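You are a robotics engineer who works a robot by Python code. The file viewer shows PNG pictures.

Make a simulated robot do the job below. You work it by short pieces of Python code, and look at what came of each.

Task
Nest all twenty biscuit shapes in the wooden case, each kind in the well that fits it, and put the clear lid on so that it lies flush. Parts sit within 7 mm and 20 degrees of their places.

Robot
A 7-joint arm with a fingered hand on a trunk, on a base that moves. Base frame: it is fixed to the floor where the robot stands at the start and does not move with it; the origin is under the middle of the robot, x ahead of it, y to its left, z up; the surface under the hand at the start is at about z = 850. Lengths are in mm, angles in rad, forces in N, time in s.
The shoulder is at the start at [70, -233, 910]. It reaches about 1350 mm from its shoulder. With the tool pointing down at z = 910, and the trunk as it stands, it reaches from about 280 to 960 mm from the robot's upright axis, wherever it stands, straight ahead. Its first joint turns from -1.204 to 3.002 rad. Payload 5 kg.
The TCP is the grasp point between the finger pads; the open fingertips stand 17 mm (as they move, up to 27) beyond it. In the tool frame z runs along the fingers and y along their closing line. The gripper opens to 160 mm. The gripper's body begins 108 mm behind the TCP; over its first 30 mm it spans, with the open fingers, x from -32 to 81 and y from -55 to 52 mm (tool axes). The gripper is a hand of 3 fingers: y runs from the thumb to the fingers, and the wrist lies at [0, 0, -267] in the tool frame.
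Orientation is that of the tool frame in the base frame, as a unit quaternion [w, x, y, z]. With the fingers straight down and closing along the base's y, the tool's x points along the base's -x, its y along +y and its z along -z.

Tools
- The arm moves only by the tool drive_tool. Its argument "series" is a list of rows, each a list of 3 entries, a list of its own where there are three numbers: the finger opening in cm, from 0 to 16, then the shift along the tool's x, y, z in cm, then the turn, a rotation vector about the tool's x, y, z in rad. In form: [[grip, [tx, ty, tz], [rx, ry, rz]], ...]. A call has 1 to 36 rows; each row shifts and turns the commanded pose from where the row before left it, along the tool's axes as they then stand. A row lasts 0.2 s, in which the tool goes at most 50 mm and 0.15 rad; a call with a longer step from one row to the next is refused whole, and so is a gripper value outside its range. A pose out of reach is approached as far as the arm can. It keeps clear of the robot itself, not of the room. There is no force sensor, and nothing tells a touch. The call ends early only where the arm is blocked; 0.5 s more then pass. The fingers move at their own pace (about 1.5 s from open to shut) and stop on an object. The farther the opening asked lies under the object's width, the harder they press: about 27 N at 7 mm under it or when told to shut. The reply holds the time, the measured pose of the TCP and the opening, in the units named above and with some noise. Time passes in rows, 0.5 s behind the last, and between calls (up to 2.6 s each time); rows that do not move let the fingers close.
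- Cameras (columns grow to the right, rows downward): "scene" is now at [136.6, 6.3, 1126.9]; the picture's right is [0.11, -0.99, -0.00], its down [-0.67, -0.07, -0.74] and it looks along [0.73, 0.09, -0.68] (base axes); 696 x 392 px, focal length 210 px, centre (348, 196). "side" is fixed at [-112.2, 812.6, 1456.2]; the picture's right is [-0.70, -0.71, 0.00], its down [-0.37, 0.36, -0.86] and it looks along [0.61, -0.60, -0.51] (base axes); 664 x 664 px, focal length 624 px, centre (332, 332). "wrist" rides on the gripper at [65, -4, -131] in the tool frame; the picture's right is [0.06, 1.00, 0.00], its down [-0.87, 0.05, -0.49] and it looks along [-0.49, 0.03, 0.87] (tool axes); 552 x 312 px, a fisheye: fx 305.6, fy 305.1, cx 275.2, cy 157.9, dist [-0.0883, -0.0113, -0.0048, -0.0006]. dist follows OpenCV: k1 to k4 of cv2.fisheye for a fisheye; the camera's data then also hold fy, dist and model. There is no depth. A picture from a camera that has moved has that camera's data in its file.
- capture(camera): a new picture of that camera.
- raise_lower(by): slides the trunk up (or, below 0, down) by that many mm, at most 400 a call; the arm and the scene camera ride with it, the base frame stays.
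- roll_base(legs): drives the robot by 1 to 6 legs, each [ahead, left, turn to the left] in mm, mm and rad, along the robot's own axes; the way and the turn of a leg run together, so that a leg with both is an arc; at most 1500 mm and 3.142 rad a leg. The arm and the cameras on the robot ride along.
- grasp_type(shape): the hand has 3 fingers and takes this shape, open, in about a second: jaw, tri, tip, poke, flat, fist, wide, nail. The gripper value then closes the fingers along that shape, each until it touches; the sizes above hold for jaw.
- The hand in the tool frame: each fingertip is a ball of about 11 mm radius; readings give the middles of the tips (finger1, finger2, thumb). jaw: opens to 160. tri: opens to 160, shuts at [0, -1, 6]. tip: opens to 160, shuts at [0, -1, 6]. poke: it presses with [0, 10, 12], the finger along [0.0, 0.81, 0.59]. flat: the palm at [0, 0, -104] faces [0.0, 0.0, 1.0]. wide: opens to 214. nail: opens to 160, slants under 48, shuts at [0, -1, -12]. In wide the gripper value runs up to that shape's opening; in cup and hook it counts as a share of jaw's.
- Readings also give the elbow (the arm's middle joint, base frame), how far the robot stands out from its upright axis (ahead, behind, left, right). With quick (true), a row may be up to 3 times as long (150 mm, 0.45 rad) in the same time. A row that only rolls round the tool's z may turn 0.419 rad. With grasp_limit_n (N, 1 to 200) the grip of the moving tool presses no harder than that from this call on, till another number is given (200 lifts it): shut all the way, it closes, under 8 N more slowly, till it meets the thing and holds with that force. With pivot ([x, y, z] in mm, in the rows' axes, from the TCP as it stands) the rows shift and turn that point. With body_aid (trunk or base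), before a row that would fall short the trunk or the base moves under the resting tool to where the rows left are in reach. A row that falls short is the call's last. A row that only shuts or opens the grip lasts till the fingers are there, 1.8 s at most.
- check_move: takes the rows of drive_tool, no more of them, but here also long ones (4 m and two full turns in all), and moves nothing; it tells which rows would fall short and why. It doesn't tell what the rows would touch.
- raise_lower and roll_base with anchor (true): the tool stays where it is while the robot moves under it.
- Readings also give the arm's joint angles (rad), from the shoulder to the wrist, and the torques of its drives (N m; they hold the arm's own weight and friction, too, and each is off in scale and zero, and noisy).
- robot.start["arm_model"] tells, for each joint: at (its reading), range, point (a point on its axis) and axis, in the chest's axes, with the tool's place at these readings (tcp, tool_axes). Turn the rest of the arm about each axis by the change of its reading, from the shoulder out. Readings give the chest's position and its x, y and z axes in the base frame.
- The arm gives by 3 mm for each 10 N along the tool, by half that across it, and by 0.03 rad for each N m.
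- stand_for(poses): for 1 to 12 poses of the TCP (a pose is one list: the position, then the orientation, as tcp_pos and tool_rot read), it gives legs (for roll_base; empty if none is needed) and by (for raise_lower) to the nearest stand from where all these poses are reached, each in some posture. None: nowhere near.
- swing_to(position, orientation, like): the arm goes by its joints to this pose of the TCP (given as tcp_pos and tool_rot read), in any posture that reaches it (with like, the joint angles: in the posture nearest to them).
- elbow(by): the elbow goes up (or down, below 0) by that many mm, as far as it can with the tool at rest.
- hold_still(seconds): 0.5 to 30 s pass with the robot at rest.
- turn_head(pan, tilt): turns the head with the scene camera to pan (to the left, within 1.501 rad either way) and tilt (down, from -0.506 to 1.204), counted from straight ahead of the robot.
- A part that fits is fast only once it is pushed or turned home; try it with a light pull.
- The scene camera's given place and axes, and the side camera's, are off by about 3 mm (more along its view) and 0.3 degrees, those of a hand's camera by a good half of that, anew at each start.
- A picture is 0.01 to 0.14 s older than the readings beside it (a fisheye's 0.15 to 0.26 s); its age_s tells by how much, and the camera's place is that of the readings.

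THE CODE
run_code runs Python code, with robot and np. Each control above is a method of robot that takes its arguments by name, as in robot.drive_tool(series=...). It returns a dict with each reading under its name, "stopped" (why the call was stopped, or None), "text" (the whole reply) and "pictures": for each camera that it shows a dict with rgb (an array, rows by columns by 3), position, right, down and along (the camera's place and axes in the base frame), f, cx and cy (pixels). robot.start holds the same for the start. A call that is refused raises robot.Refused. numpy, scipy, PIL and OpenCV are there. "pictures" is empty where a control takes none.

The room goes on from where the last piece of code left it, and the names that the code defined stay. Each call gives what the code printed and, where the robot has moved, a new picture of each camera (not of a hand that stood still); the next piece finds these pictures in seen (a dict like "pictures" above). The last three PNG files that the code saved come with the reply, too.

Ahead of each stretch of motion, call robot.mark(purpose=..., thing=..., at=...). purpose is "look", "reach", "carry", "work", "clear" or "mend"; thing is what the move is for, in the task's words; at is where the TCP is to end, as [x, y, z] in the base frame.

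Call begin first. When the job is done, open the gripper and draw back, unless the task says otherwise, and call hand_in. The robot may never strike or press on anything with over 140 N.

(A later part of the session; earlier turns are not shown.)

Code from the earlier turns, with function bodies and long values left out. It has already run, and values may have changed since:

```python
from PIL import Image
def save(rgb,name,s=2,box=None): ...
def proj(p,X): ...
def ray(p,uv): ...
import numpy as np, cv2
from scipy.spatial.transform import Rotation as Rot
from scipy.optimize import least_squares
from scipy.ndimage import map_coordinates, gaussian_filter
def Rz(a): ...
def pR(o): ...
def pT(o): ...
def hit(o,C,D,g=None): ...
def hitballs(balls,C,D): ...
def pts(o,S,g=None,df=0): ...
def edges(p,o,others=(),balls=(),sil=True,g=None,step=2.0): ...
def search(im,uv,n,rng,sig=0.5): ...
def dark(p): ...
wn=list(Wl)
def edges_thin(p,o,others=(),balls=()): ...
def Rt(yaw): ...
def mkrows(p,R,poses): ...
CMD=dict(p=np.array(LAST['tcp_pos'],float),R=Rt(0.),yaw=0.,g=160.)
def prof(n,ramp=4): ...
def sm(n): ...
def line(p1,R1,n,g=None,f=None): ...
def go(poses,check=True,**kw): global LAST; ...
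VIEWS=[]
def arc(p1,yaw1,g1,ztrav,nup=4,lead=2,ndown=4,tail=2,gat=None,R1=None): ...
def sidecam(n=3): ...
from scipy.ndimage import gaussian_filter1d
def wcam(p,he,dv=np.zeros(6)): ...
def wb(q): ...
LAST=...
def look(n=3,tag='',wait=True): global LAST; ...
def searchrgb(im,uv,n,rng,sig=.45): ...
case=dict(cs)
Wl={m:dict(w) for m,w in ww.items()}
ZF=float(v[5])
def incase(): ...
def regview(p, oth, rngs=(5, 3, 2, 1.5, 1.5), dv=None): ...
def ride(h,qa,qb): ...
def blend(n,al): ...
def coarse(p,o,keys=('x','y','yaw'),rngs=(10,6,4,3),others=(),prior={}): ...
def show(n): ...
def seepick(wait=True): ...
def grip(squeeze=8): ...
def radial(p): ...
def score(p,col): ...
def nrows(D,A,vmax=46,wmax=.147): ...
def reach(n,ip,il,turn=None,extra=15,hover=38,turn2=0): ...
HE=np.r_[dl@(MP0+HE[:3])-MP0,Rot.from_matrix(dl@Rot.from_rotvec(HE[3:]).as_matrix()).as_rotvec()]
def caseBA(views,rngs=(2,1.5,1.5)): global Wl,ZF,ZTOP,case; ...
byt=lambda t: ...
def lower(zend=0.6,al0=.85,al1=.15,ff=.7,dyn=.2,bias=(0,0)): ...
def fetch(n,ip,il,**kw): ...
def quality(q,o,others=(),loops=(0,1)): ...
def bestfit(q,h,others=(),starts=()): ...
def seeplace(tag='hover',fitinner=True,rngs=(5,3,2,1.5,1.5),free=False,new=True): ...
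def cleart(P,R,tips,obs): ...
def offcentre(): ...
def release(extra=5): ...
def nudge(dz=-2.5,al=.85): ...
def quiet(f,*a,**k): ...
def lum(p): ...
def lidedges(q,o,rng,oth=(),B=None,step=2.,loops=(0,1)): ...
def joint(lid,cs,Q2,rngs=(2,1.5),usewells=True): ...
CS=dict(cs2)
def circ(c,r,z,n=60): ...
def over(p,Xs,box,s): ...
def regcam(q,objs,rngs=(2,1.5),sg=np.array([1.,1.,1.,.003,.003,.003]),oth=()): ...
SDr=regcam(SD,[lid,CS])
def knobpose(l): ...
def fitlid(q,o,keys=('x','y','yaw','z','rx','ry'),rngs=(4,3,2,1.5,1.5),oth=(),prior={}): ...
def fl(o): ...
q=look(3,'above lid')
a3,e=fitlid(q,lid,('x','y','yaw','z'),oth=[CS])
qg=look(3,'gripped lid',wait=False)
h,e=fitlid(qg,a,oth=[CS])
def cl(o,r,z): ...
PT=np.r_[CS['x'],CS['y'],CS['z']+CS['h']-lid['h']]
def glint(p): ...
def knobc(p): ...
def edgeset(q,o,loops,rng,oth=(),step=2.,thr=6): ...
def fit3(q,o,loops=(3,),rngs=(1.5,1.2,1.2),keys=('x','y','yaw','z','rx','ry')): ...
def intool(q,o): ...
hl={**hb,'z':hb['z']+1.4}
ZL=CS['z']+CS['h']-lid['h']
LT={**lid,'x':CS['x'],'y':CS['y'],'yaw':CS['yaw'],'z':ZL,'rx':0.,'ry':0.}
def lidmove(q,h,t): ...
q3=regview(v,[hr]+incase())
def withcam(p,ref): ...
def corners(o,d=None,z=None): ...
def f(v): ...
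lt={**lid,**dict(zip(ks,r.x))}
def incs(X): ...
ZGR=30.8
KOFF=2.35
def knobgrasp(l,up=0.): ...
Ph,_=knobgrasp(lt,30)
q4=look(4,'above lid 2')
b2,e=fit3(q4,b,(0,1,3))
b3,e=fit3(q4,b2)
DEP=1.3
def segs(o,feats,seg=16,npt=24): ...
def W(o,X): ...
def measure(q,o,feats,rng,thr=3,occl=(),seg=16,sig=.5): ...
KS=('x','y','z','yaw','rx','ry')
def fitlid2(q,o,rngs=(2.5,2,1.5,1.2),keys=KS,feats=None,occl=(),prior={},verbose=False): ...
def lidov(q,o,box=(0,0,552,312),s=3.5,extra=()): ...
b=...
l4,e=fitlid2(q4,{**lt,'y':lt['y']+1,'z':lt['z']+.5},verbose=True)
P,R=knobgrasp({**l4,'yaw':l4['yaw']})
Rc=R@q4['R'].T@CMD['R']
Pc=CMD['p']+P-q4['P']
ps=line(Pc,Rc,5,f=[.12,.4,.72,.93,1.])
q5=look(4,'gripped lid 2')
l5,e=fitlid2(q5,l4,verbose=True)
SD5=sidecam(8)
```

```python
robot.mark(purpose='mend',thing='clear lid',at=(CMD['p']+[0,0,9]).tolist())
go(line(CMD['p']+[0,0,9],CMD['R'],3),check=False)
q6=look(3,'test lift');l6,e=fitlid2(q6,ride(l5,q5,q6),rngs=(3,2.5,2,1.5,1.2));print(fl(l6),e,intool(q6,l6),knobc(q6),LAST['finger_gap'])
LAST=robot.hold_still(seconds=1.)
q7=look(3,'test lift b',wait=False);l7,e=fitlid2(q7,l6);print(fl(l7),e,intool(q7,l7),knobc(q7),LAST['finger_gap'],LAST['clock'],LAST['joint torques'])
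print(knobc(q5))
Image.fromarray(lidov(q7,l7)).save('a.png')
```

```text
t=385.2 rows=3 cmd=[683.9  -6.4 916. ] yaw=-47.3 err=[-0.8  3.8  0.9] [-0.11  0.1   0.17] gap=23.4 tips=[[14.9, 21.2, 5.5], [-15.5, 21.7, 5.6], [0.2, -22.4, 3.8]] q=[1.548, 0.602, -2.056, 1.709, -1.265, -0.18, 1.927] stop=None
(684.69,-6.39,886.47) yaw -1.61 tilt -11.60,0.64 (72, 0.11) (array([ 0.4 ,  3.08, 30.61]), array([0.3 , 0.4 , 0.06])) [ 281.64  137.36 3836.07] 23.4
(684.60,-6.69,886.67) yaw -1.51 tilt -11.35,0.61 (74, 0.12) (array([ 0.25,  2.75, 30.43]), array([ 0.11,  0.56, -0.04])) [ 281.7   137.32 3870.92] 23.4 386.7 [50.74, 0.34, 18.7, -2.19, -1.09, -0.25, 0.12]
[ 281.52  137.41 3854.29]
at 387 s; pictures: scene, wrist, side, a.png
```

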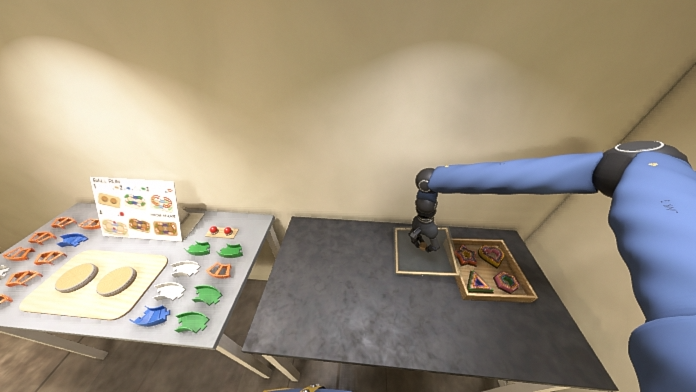

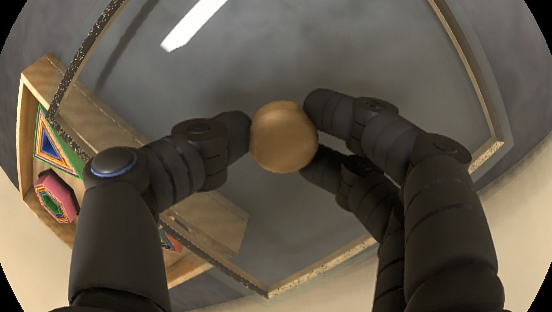

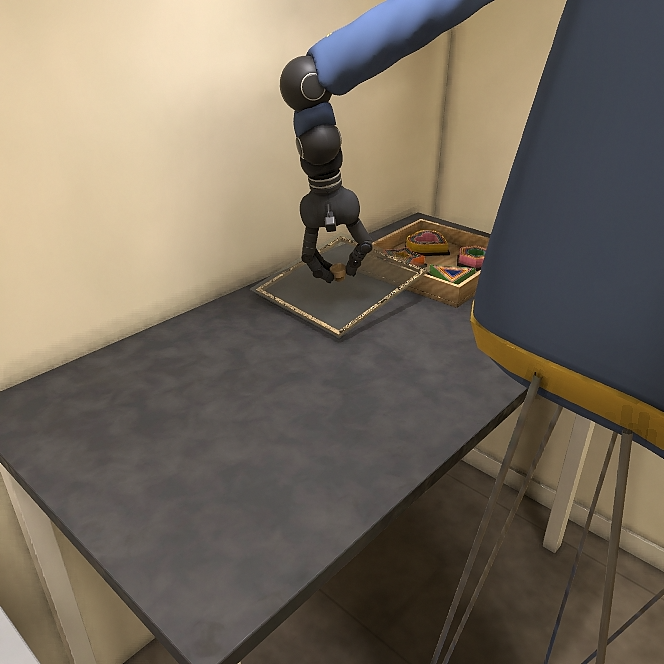

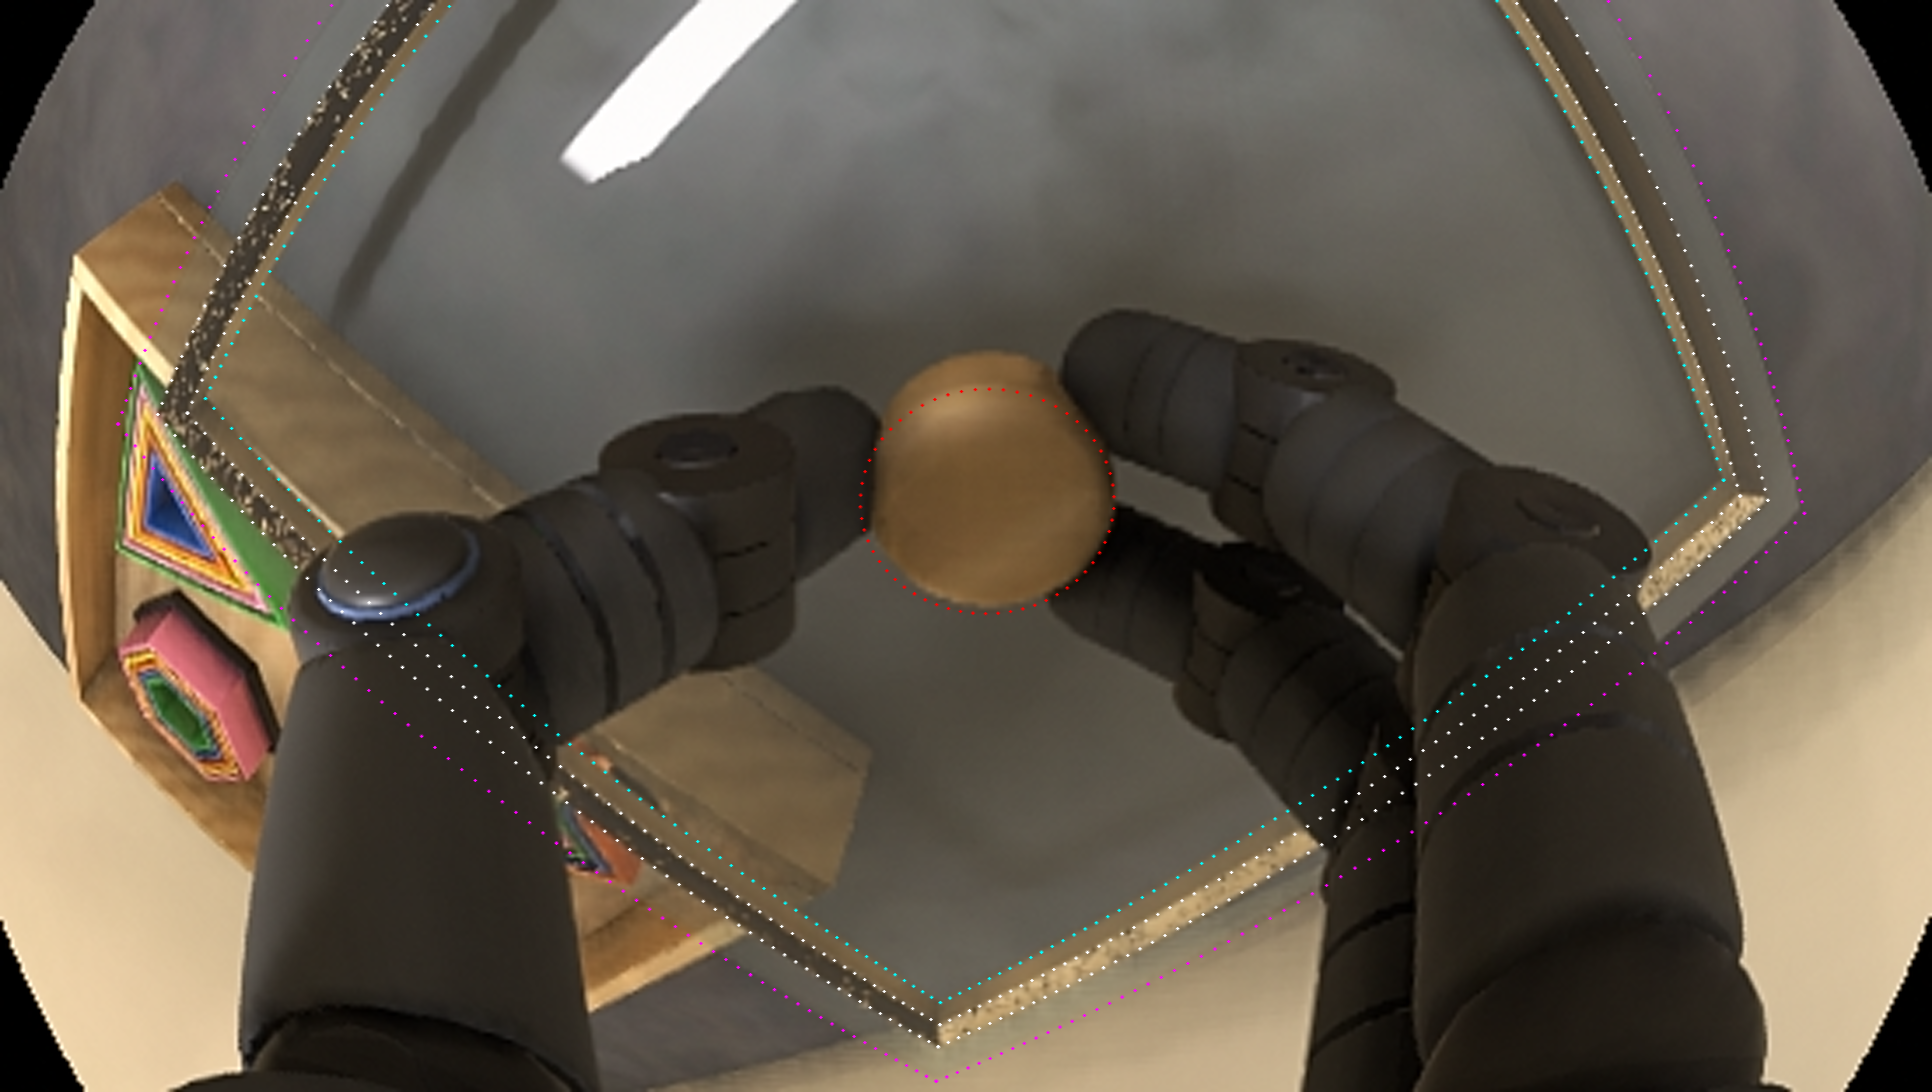

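```python
lh={**l7,**{k:(l7[k]+l6[k])/2 for k in KS}}
N=17;hh=np.r_[0,0,prof(N-3,ramp=6),1];tl=np.r_[sm(8),np.ones(N-8)];zz=lh['z']+(912.5-lh['z'])*np.r_[sm(6),np.ones(N-6)]+(904.3-912.5)*np.r_[np.zeros(N-4),sm(4)]
ps=[];cl_=[]
t_=np.linspace(-124,124,63);RING=np.concatenate([np.c_[np.full(63,124.),t_,np.full(63,-DEP)]@Rz(k*np.pi/2).T for k in range(4)])
for i in range(N):
    t={**lh,'x':lh['x']+(LT['x']-lh['x'])*hh[i],'y':lh['y']+(LT['y']-lh['y'])*hh[i],'z':zz[i],'yaw':lh['yaw']+(LT['yaw']-lh['yaw'])*hh[i],'rx':lh['rx']*(1-tl[i]),'ry':lh['ry']*(1-tl[i])}
    P,R=lidmove(q7,lh,t);ps.append((0,P+np.array([.4,1.7,.6])*hh[i],R))
    L=incs(W(t,RING));k=abs(L[:,:2]).max(1)<145;cl_.append(round(L[k,2].min()-897.6,1) if k.any() else None)
print(cl_);print(np.linalg.norm(np.diff([CMD['p']]+[a_[1] for a_ in ps],axis=0),axis=1).round(1))
assert min(c for c in cl_ if c is not None)>4.5
robot.mark(purpose='carry',thing='clear lid',at=(PT+[-1.5,-2,30.5]).tolist())
go(ps)
def seelid(tag,qa,la,n=4,wait=True):
    look(n,tag,wait=wait);v=VIEWS[-1]
    q0=wcam(v,HE,qa.get('dv',np.zeros(6)));hr=ride(la,qa,q0)
    q=regview(v,[hr]+incase(),(4,3,2,1.5,1.5));hr=ride(la,qa,q);print('ride',fl(hr))
    b,e=fitlid2(q,hr,rngs=(1.5,1.2,1.2),verbose=True);print('fit ',fl(b),e,intool(q,b));print('target',fl(LT),'err',(q['P']-CMD['p']).round(1))
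    return q,hr,b
q8,r8,l8=seelid('hover lid 2',q7,lh)
Image.fromarray(lidov(q8,l8)).save('a.png');save(q8['rgb'],'b.png',3.5)
```

```text
[np.float64(12.8), np.float64(14.9), np.float64(17.3), np.float64(18.9), np.float64(18.3), np.float64(16.3), np.float64(14.1), np.float64(13.6), np.float64(13.6), np.float64(13.6), np.float64(13.6), np.float64(13.6), np.float64(13.6), np.float64(12.3), np.float64(9.5), np.float64(6.7), np.float64(5.4)]
[ 2.   4.9  6.9 10.  14.8 20.7 26.6 31.2 32.6 32.6 30.9 26.  19.7 13.
  7.2  3.3  1.3]
t=390.4 rows=17 cmd=[ 632.7 -268.   934.5] yaw=-40.3 err=[-0.3  4.  -0.2] [0.1  0.03 0.11] gap=23.3 tips=[[14.9, 21.2, 5.5], [-15.5, 21.7, 5.6], [0.2, -22.4, 3.8]] q=[1.609, 1.11, -2.082, 1.726, -1.091, -0.066, 1.299] stop=None
reg [ 0.2 -1.4  0.3] [-0.2   0.05 -0.  ] [73, 3, 76, 33, 25] 0.12
ride (634.23,-262.88,904.49) yaw 4.77 tilt -0.01,0.01
  feat (124.0, np.float64(6.137494127788766)) [(0, 6, -0.03), (1, 4, 0.02), (2, 5, 0.03), (3, 8, 0.22)]
  feat (116.0, np.float64(6.137494127788766)) [(0, 6, -0.08), (1, 6, 0.26), (2, 4, -0.01), (3, 8, 0.24)]
  feat (116.0, -1.3) [(0, 6, -0.07), (1, 6, -0.09), (2, 5, -0.18), (3, 9, -0.1)]
fit  (634.32,-263.03,904.18) yaw 4.73 tilt -0.29,-0.05 (73, 0.13) (array([ 0.18,  2.83, 30.81]), array([0.38, 0.25, 0.05]))
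target (633.16,-263.54,891.45) yaw 4.86 tilt 0.00,0.00 err [-0.3  2.8  0.5]
at 391 s; pictures: scene, wrist, side, a.png, b.png
```

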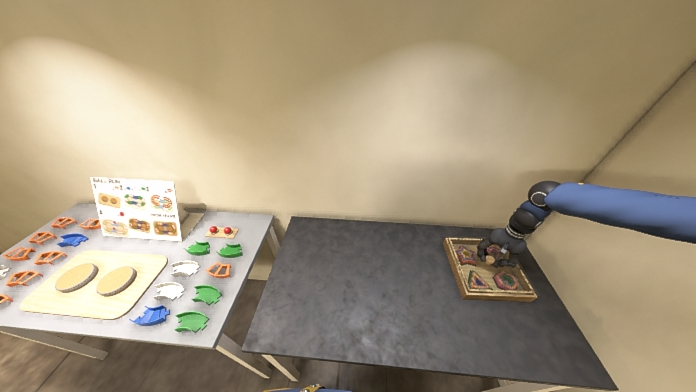

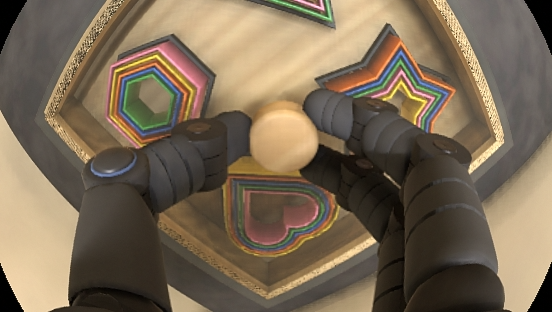

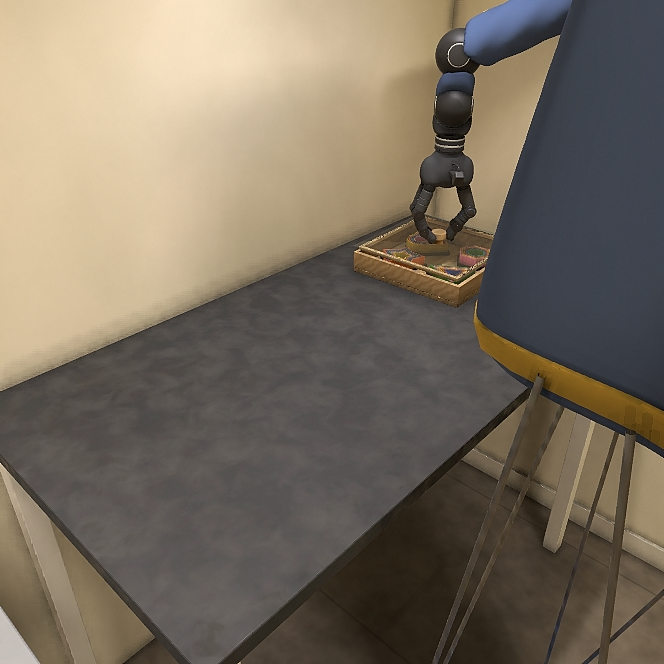

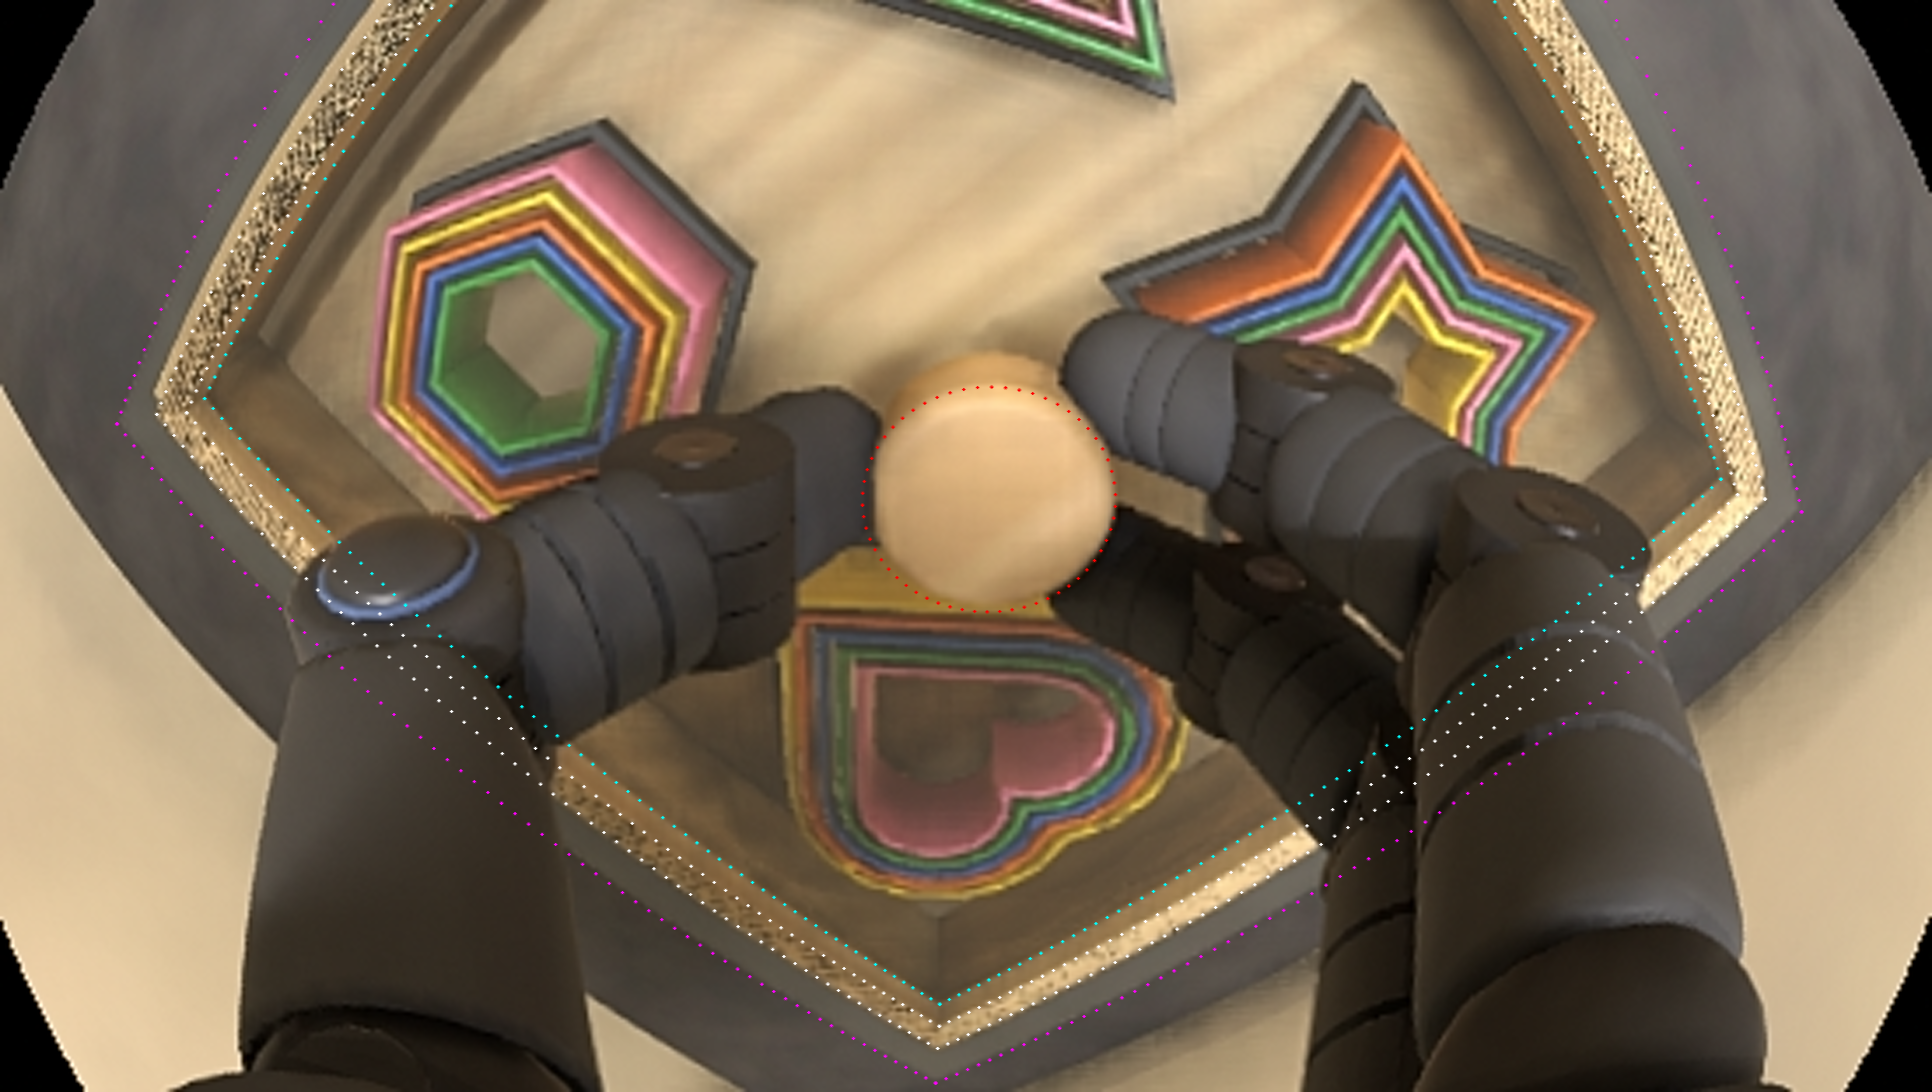

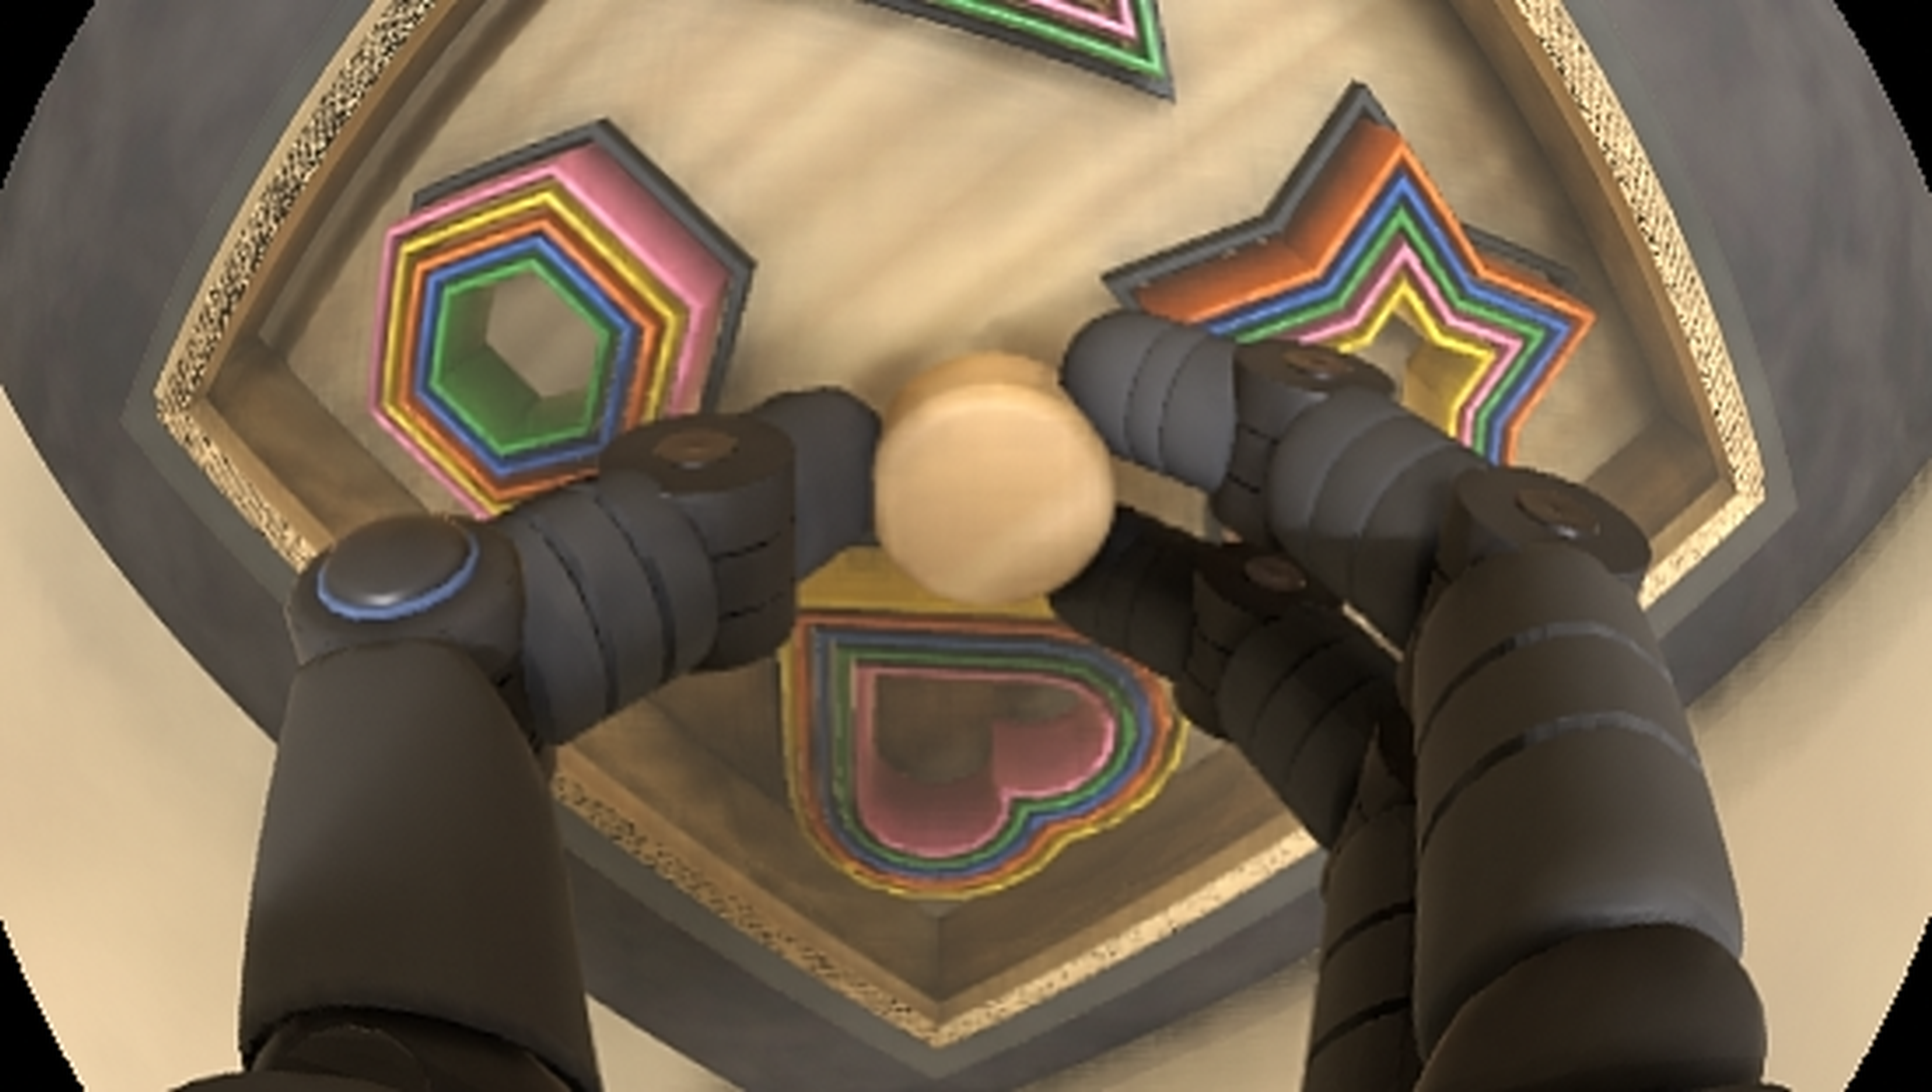

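```python
def regw(p,oth,rngs=(3,2,1.5,1.5),dv=None,shapes=None):
    dv=np.zeros(6) if dv is None else dv;sg=np.array([.7,.7,.7,.003,.003,.003])
    for rng in rngs:
        q=wcam(p,HE,dv);B=wb(q)+[(q['P']+q['R']@np.array([0,2.5,z]),19.) for z in(-3,3,10)];Xs=[]
        for m_ in wn:
            S_,uv,nn=edges_thin(q,Wl[m_],[case]+oth,B)
            if len(uv)<4: continue
            m,b=search(dark(p),uv,nn,rng);k=b>10;Xs.append((pts(Wl[m_],tuple(a[k] for a in S_)),m[k],nn[k],1.))
        for o in shapes or ():
            S_,uv,nn=edges(q,o,[a for a in oth if a is not o and not(a['kind']==o['kind'] and a['k']==o['k'])],B,sil=False,step=2);k=S_[2]==0;S_=tuple(a[k] for a in S_)
            if k.sum()<4: continue
            m,b=searchrgb(p['rgb'],uv[k],nn[k],min(rng,1.2));k2=b>8;Xs.append((pts(o,tuple(a[k2] for a in S_)),m[k2],nn[k][k2],.7))
        r=least_squares(lambda dv:np.r_[np.concatenate([w*((proj(wcam(p,HE,dv),X)-m)*nn).sum(1) for X,m,nn,w in Xs]),dv/sg*.5],dv,loss='soft_l1',f_scale=.5,x_scale=sg);dv=r.x
    print(' regw',dv[:3].round(2),np.degrees(dv[3:]).round(2),[len(a[0]) for a in Xs],np.median(abs(r.fun)).round(2));q=wcam(p,HE,dv);q['dv']=dv;return q
v3=byt('hover lid');v8=byt('hover lid 2');inc=incase()
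qa=regw(v3,inc,dv=q3['dv'])
CR={**CS,'z':CS['z']+CS['h'],'rx':0.,'ry':0.}
cr,e=fitlid2(qa,CR,feats=[(133.,0),(125.,0)],occl=[{**lt,'d':135.,'t':24.}],verbose=True);print('rim in q3',fl(cr),e)
cr4,e=fitlid2(qa,CR,keys=('x','y','z','yaw'),feats=[(133.,0),(125.,0)],occl=[{**lt,'d':135.,'t':24.}]);print('rim in q3',fl(cr4),e)
qb=regw(v8,inc,dv=q8['dv']);lb,e=fitlid2(qb,ride(l8,q8,qb),rngs=(1.2,1.2));print('lid in q8',fl(lb),e)
# dense picture-to-picture match over the floor and the tops of the shapes
def depthpts(q,step=2):
    yy,xx=np.mgrid[4:300:step,60:500:step];uv=np.c_[xx.ravel(),yy.ravel()].astype(float);D=ray(q,uv);C=q['position']
    t=(ZF-C[2])/D[:,2]
    for o in inc+[Wl[k] for k in wn]: t=np.minimum(t,hit(o,C,D,None))
    X=C+D*t[:,None];ok=abs(incs(X)[:,:2]).max(1)<115
    return uv[ok],X[ok]
uv,X=depthpts(qa,1);ok=np.ones(len(X),bool)
for p in(qa,qb):
    B=[(b,r_+1.5) for b,r_ in wb(p)]+[(p['P']+p['R']@np.array([0,2.5,z]),21.) for z in(-3,3,10)];D=X-p['position'];D/=np.linalg.norm(D,axis=1,keepdims=True);ok&=~np.isfinite(hitballs(B,p['position'],D))
u=proj(qb,X);ok&=(u[:,1]>3)&(u[:,1]<305);uv,X=uv[ok],X[ok]
from scipy.ndimage import gaussian_filter
def hp(p): 
    im=p['rgb'];d=gaussian_filter(im,(.7,.7,0))-gaussian_filter(im,(3,3,0));return d/np.sqrt(gaussian_filter((d**2).mean(2),6)+9)[...,None]
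A_,B_=hp(qa),hp(qb);a_=A_[uv[:,1].astype(int),uv[:,0].astype(int)];k=np.linalg.norm(a_,axis=1)>.5;a_,X=a_[k],X[k]
def f(dv):
    u=proj(wcam(v8,HE,qb['dv']+dv*[1,1,1,.005,.005,.005]),X);return (np.stack([map_coordinates(B_[...,c],[u[:,1],u[:,0]],order=1) for c in range(3)],1)-a_).ravel()
r=least_squares(f,np.full(6,1e-2),loss='soft_l1',f_scale=.3,jac='3-point',diff_step=None);print(len(X),r.x.round(2),np.median(abs(r.fun)).round(3))
qc=wcam(v8,HE,qb['dv']+r.x*[1,1,1,.005,.005,.005]);qc['dv']=qb['dv']+r.x*[1,1,1,.005,.005,.005];lc=ride(lb,qb,qc);print('lid (dense)',fl(lc))
SD6=withcam(sidecam(12),SDr);Image.fromarray(np.vstack([over(SD6,[],(345,208,495,312),9),lidov(SD6,lc,(345,208,495,312),9)])).save('a.png')
```

```text
regw [ 0.2  -1.12  0.39] [-0.09 -0.02  0.03] [92, 11, 79, 24] 0.15
  feat (133.0, 0) [(0, 5, -0.08), (2, 5, -0.13), (3, 8, -0.06)]
  feat (125.0, 0) [(0, 5, 0.1), (2, 5, 0.11), (3, 9, 0.06)]
rim in q3 (633.44,-263.89,897.05) yaw 4.87 tilt -0.22,-0.15 (37, 0.1)
rim in q3 (633.76,-263.98,897.45) yaw 4.76 tilt 0.00,0.00 (37, 0.1)
 regw [ 0.11 -1.42  0.3 ] [-0.2   0.01  0.  ] [73, 76, 33] 0.14
lid in q8 (634.29,-263.04,904.18) yaw 4.73 tilt -0.29,-0.09 (73, 0.13)
25881 [-0.03  0.02 -0.33  0.02 -0.02  0.08] 0.199
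lid (dense) (634.27,-263.01,903.85) yaw 4.76 tilt -0.28,-0.10
at 391 s; pictures: a.png
```

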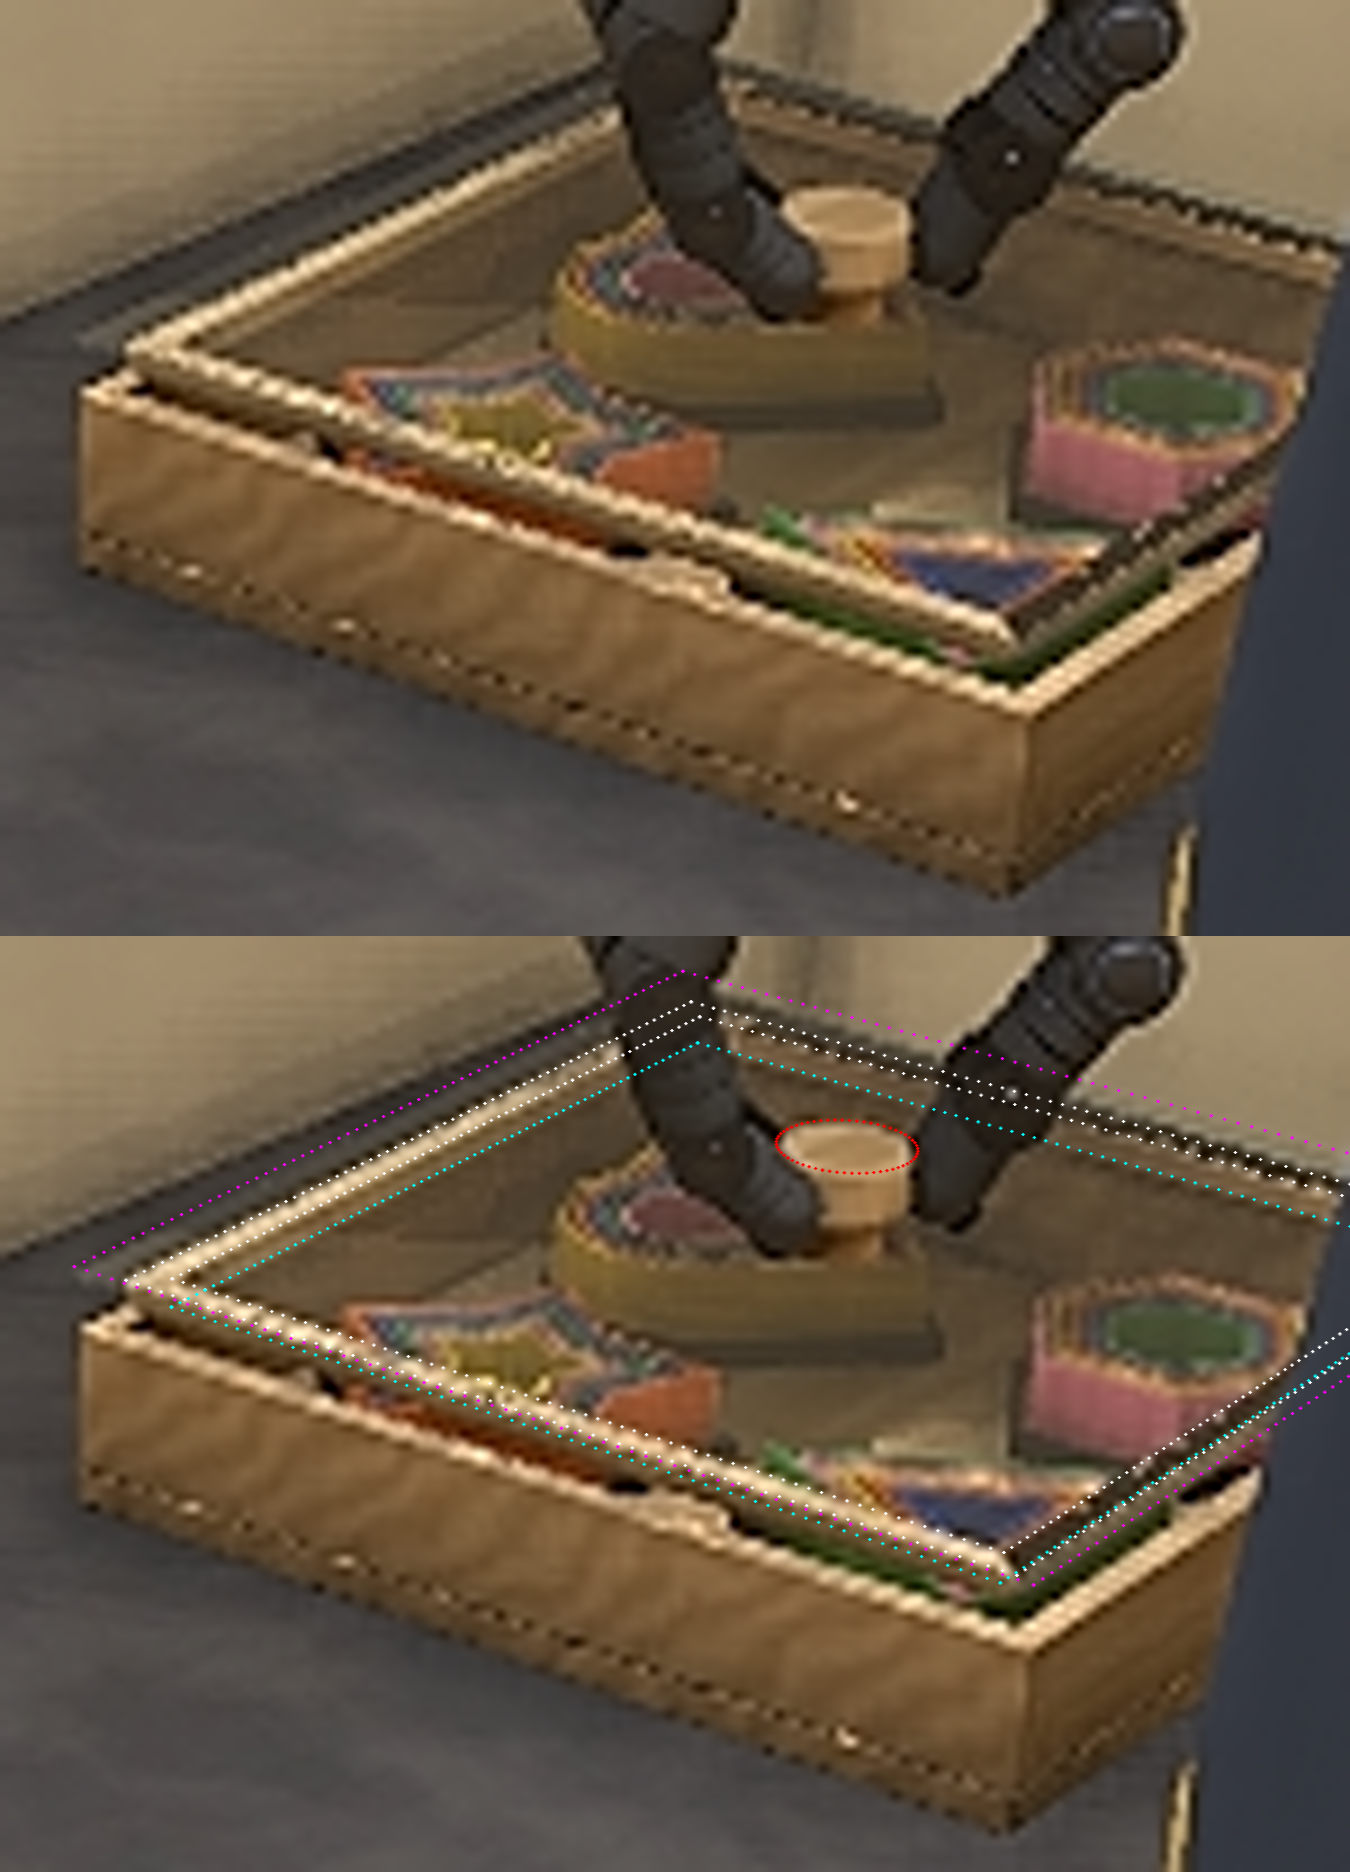

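```python
LT2={**LT,'x':633.4,'y':-263.85,'yaw':np.radians(4.84),'rx':np.radians(-.15),'ry':np.radians(-.1)}
P,R=lidmove(qc,lc,{**LT2,'z':900.8});print((P-CMD['p']).round(2),np.degrees(Rot.from_matrix(R@CMD['R'].T).as_rotvec()).round(2))
go(line(P,R,3),check=False)
uvD,XD=depthpts(qa,1)
def dense(v,dv0):
    qb=wcam(v,HE,dv0);X=XD;ok=np.ones(len(X),bool)
    for p in(qa,qb):
        B=[(b,r_+1.5) for b,r_ in wb(p)]+[(p['P']+p['R']@np.array([0,2.5,z]),21.) for z in(-3,3,10)];D=X-p['position'];D/=np.linalg.norm(D,axis=1,keepdims=True);ok&=~np.isfinite(hitballs(B,p['position'],D))
    u=proj(qb,X);ok&=(u[:,1]>3)&(u[:,1]<305);uv,X=uvD[ok],X[ok]
    B_=hp(qb);a_=A_[uv[:,1].astype(int),uv[:,0].astype(int)];k=np.linalg.norm(a_,axis=1)>.5;a_,X=a_[k],X[k];sc=np.array([1,1,1,.005,.005,.005])
    def f(dv):
        u=proj(wcam(v,HE,dv0+dv*sc),X);return (np.stack([map_coordinates(B_[...,c],[u[:,1],u[:,0]],order=1) for c in range(3)],1)-a_).ravel()
    r=least_squares(f,np.full(6,1e-2),loss='soft_l1',f_scale=.3,jac='3-point');q=wcam(v,HE,dv0+r.x*sc);q['dv']=dv0+r.x*sc;print(' dense',r.x.round(2),np.median(abs(r.fun)).round(3));return q
def seelid(tag,qp,lp,wait=True):
    look(4,tag,wait=wait);v=VIEWS[-1]
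    q=dense(v,regw(v,inc,dv=qp['dv'])['dv']);hr=ride(lp,qp,q);print('ride',fl(hr))
    b,e=fitlid2(q,hr,rngs=(1.5,1.2,1.2));print('fit ',fl(b),e,intool(q,b));print('goal',fl(LT2),'err',(q['P']-CMD['p']).round(1))
    L=(W(b,np.array([[124,124,-DEP],[124,-124,-DEP],[-124,-124,-DEP],[-124,124,-DEP]]))-[LT2['x'],LT2['y'],897.4])@pR(LT2);print('lip corners (rim at 125, z 0)',L.round(1).tolist())
    return q,b
q9,l9=seelid('hover lid 3',qc,lc)
```

```text
[-0.87 -0.91 -3.05] [ 0.13 -0.    0.08]
t=391.7 rows=3 cmd=[ 631.8 -268.9  931.5] yaw=-40.3 err=[-2.   4.4  0.1] [-0.03  0.04  0.02] gap=23.3 tips=[[14.9, 21.2, 5.5], [-15.5, 21.7, 5.6], [0.2, -22.4, 3.8]] q=[1.604, 1.11, -2.082, 1.724, -1.086, -0.068, 1.299] stop=None
 regw [ 1.71 -1.57 -0.2 ] [-0.15 -0.03  0.01] [70, 75, 28] 0.11
 dense [-0.04  0.04 -0.45 -0.07  0.01  0.07] 0.203
ride (633.29,-263.49,900.77) yaw 4.75 tilt -0.28,-0.08
fit  (633.15,-263.58,900.68) yaw 4.77 tilt -0.29,-0.16 (73, 0.18) (array([ 0.23,  2.67, 30.9 ]), array([0.33, 0.19, 0.02]))
goal (633.40,-263.85,891.45) yaw 4.84 tilt -0.15,-0.10 err [-0.5  3.2  0.1]
lip corners (rim at 125, z 0) [[123.9, 124.1, 1.8], [123.6, -123.9, 2.4], [-124.4, -123.6, 2.2], [-124.1, 124.4, 1.6]]
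at 392 s; pictures: scene, wrist, side
```

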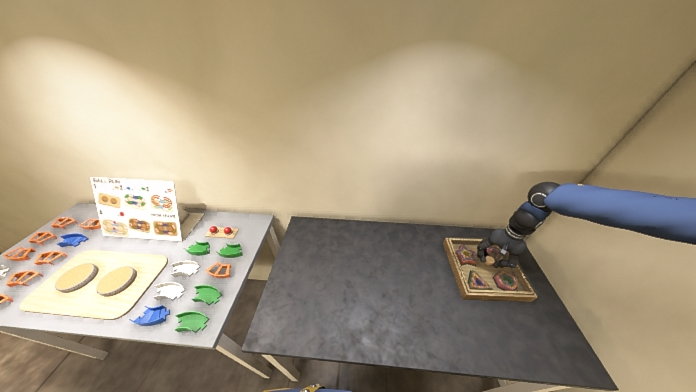

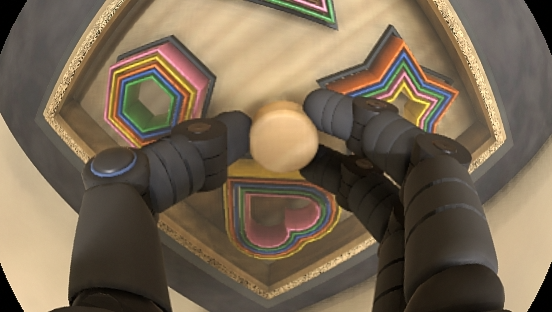

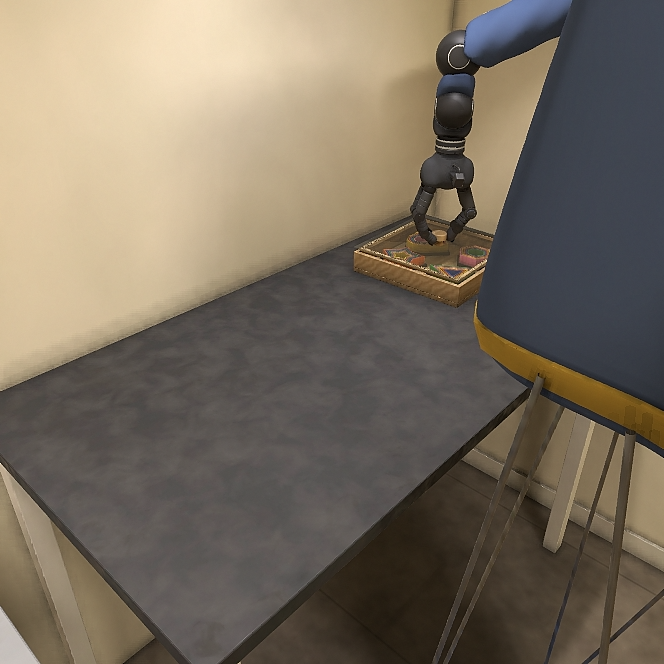

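```python
P,R=lidmove(q9,l9,{**LT2,'z':895.5});P[:2]=CMD['p'][:2]+[.25,-.3];print((P-CMD['p']).round(2))
p=CMD['p'].copy();go([(0,np.r_[P[:2],p[2]+(P[2]-p[2])*s],R) for s in(.2,.45,.75,1.)],check=False)
q10,l10=seelid('lid entering',q9,l9);print(LAST['joint torques'])
```

```text
[ 0.25 -0.3  -5.18]
t=393.6 rows=4 cmd=[ 632.1 -269.2  926.3] yaw=-40.2 err=[-0.7  3.9  1. ] [ 0.23  0.07 -0.04] gap=23.3 tips=[[14.9, 21.2, 5.5], [-15.5, 21.7, 5.6], [0.2, -22.4, 3.8]] q=[1.625, 1.107, -2.117, 1.721, -1.065, -0.051, 1.297] stop=None
 regw [ 0.12 -0.99  0.11] [-0.07 -0.02  0.05] [66, 4, 74, 28] 0.13
 dense [-0.01  0.03 -0.43 -0.1  -0.05  0.08] 0.21
ride (633.37,-263.83,895.45) yaw 4.78 tilt 0.26,-0.04
fit  (633.42,-263.84,895.71) yaw 4.77 tilt 0.36,0.10 (76, 0.18) (array([ 0.18,  2.7 , 30.64]), array([0.34, 0.36, 0.04]))
goal (633.40,-263.85,891.45) yaw 4.84 tilt -0.15,-0.10 err [-0.5  3.   0. ]
lip corners (rim at 125, z 0) [[124.2, 123.9, -2.2], [123.9, -124.1, -4.5], [-124.1, -123.8, -3.8], [-123.8, 124.2, -1.5]]
[37.81, -2.1, 20.02, -2.71, -0.26, -0.08, 0.18]
at 394 s; pictures: scene, wrist, side
```

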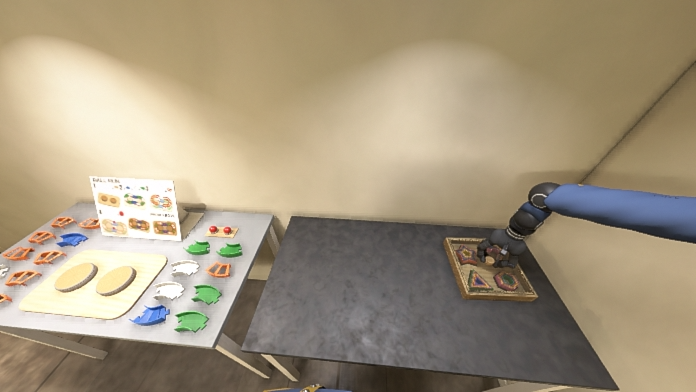

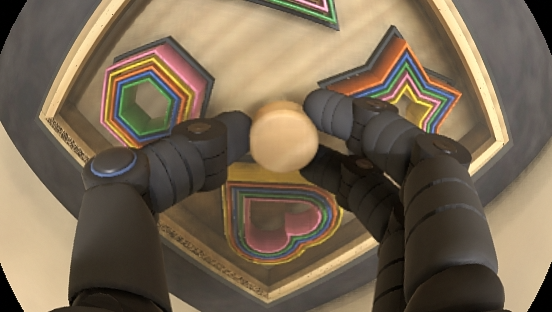

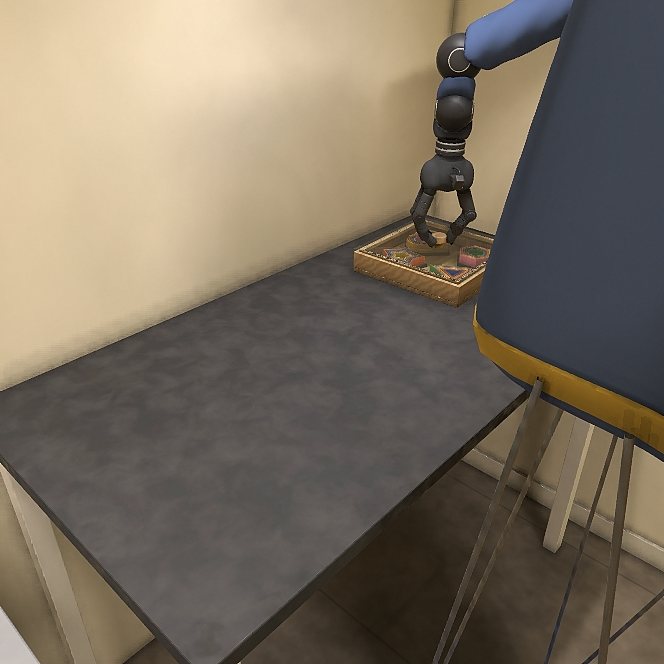

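```python
P,R=lidmove(q10,l10,{**LT2,'z':891.3,'rx':np.radians(.05),'ry':0.});P[:2]=CMD['p'][:2];P[2]-=2.2;print((P-CMD['p']).round(2))
robot.mark(purpose='work',thing='clear lid',at=P.tolist())
go(line(P,R,4,f=[.3,.6,.85,1.]),check=False)
q11,l11=seelid('lid pressed',q10,l10);print(LAST['joint torques'])
SD7=withcam(sidecam(12),SDr);Image.fromarray(np.vstack([over(SD7,[],(345,208,495,312),9),lidov(SD7,{**LT,'z':ZL},(345,208,495,312),9)])).save('a.png');save(q11['rgb'],'b.png',3.5)
```

```text
[ 0.   0.  -6.6]
t=395.0 rows=4 cmd=[ 632.1 -269.2  919.7] yaw=-40.1 err=[0.3 3.9 3.3] [ 0.03  0.12 -0.01] gap=23.3 tips=[[14.9, 21.2, 5.5], [-15.5, 21.7, 5.6], [0.2, -22.4, 3.8]] q=[1.616, 1.101, -2.117, 1.716, -1.061, -0.059, 1.297] stop=None
 regw [-0.56 -1.42 -0.03] [0.03 0.17 0.03] [63, 6, 78, 27] 0.16
 dense [-0.26  0.07 -0.22 -0.38 -0.68  0.15] 0.216
ride (633.55,-264.27,891.54) yaw 4.78 tilt -0.01,0.05
fit  (633.67,-264.23,891.70) yaw 4.73 tilt 0.22,-0.07 (76, 0.14) (array([ 0.11,  2.8 , 30.49]), array([0.09, 0.42, 0.09]))
goal (633.40,-263.85,891.45) yaw 4.84 tilt -0.15,-0.10 err [-0.4  2.8  2.5]
lip corners (rim at 125, z 0) [[124.5, 123.4, -6.2], [124.0, -124.6, -7.8], [-124.0, -124.1, -7.8], [-123.5, 123.9, -6.2]]
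[34.77, -1.0, 17.31, -3.46, 0.05, -0.34, 0.23]
at 396 s; pictures: scene, wrist, side, a.png, b.png
```

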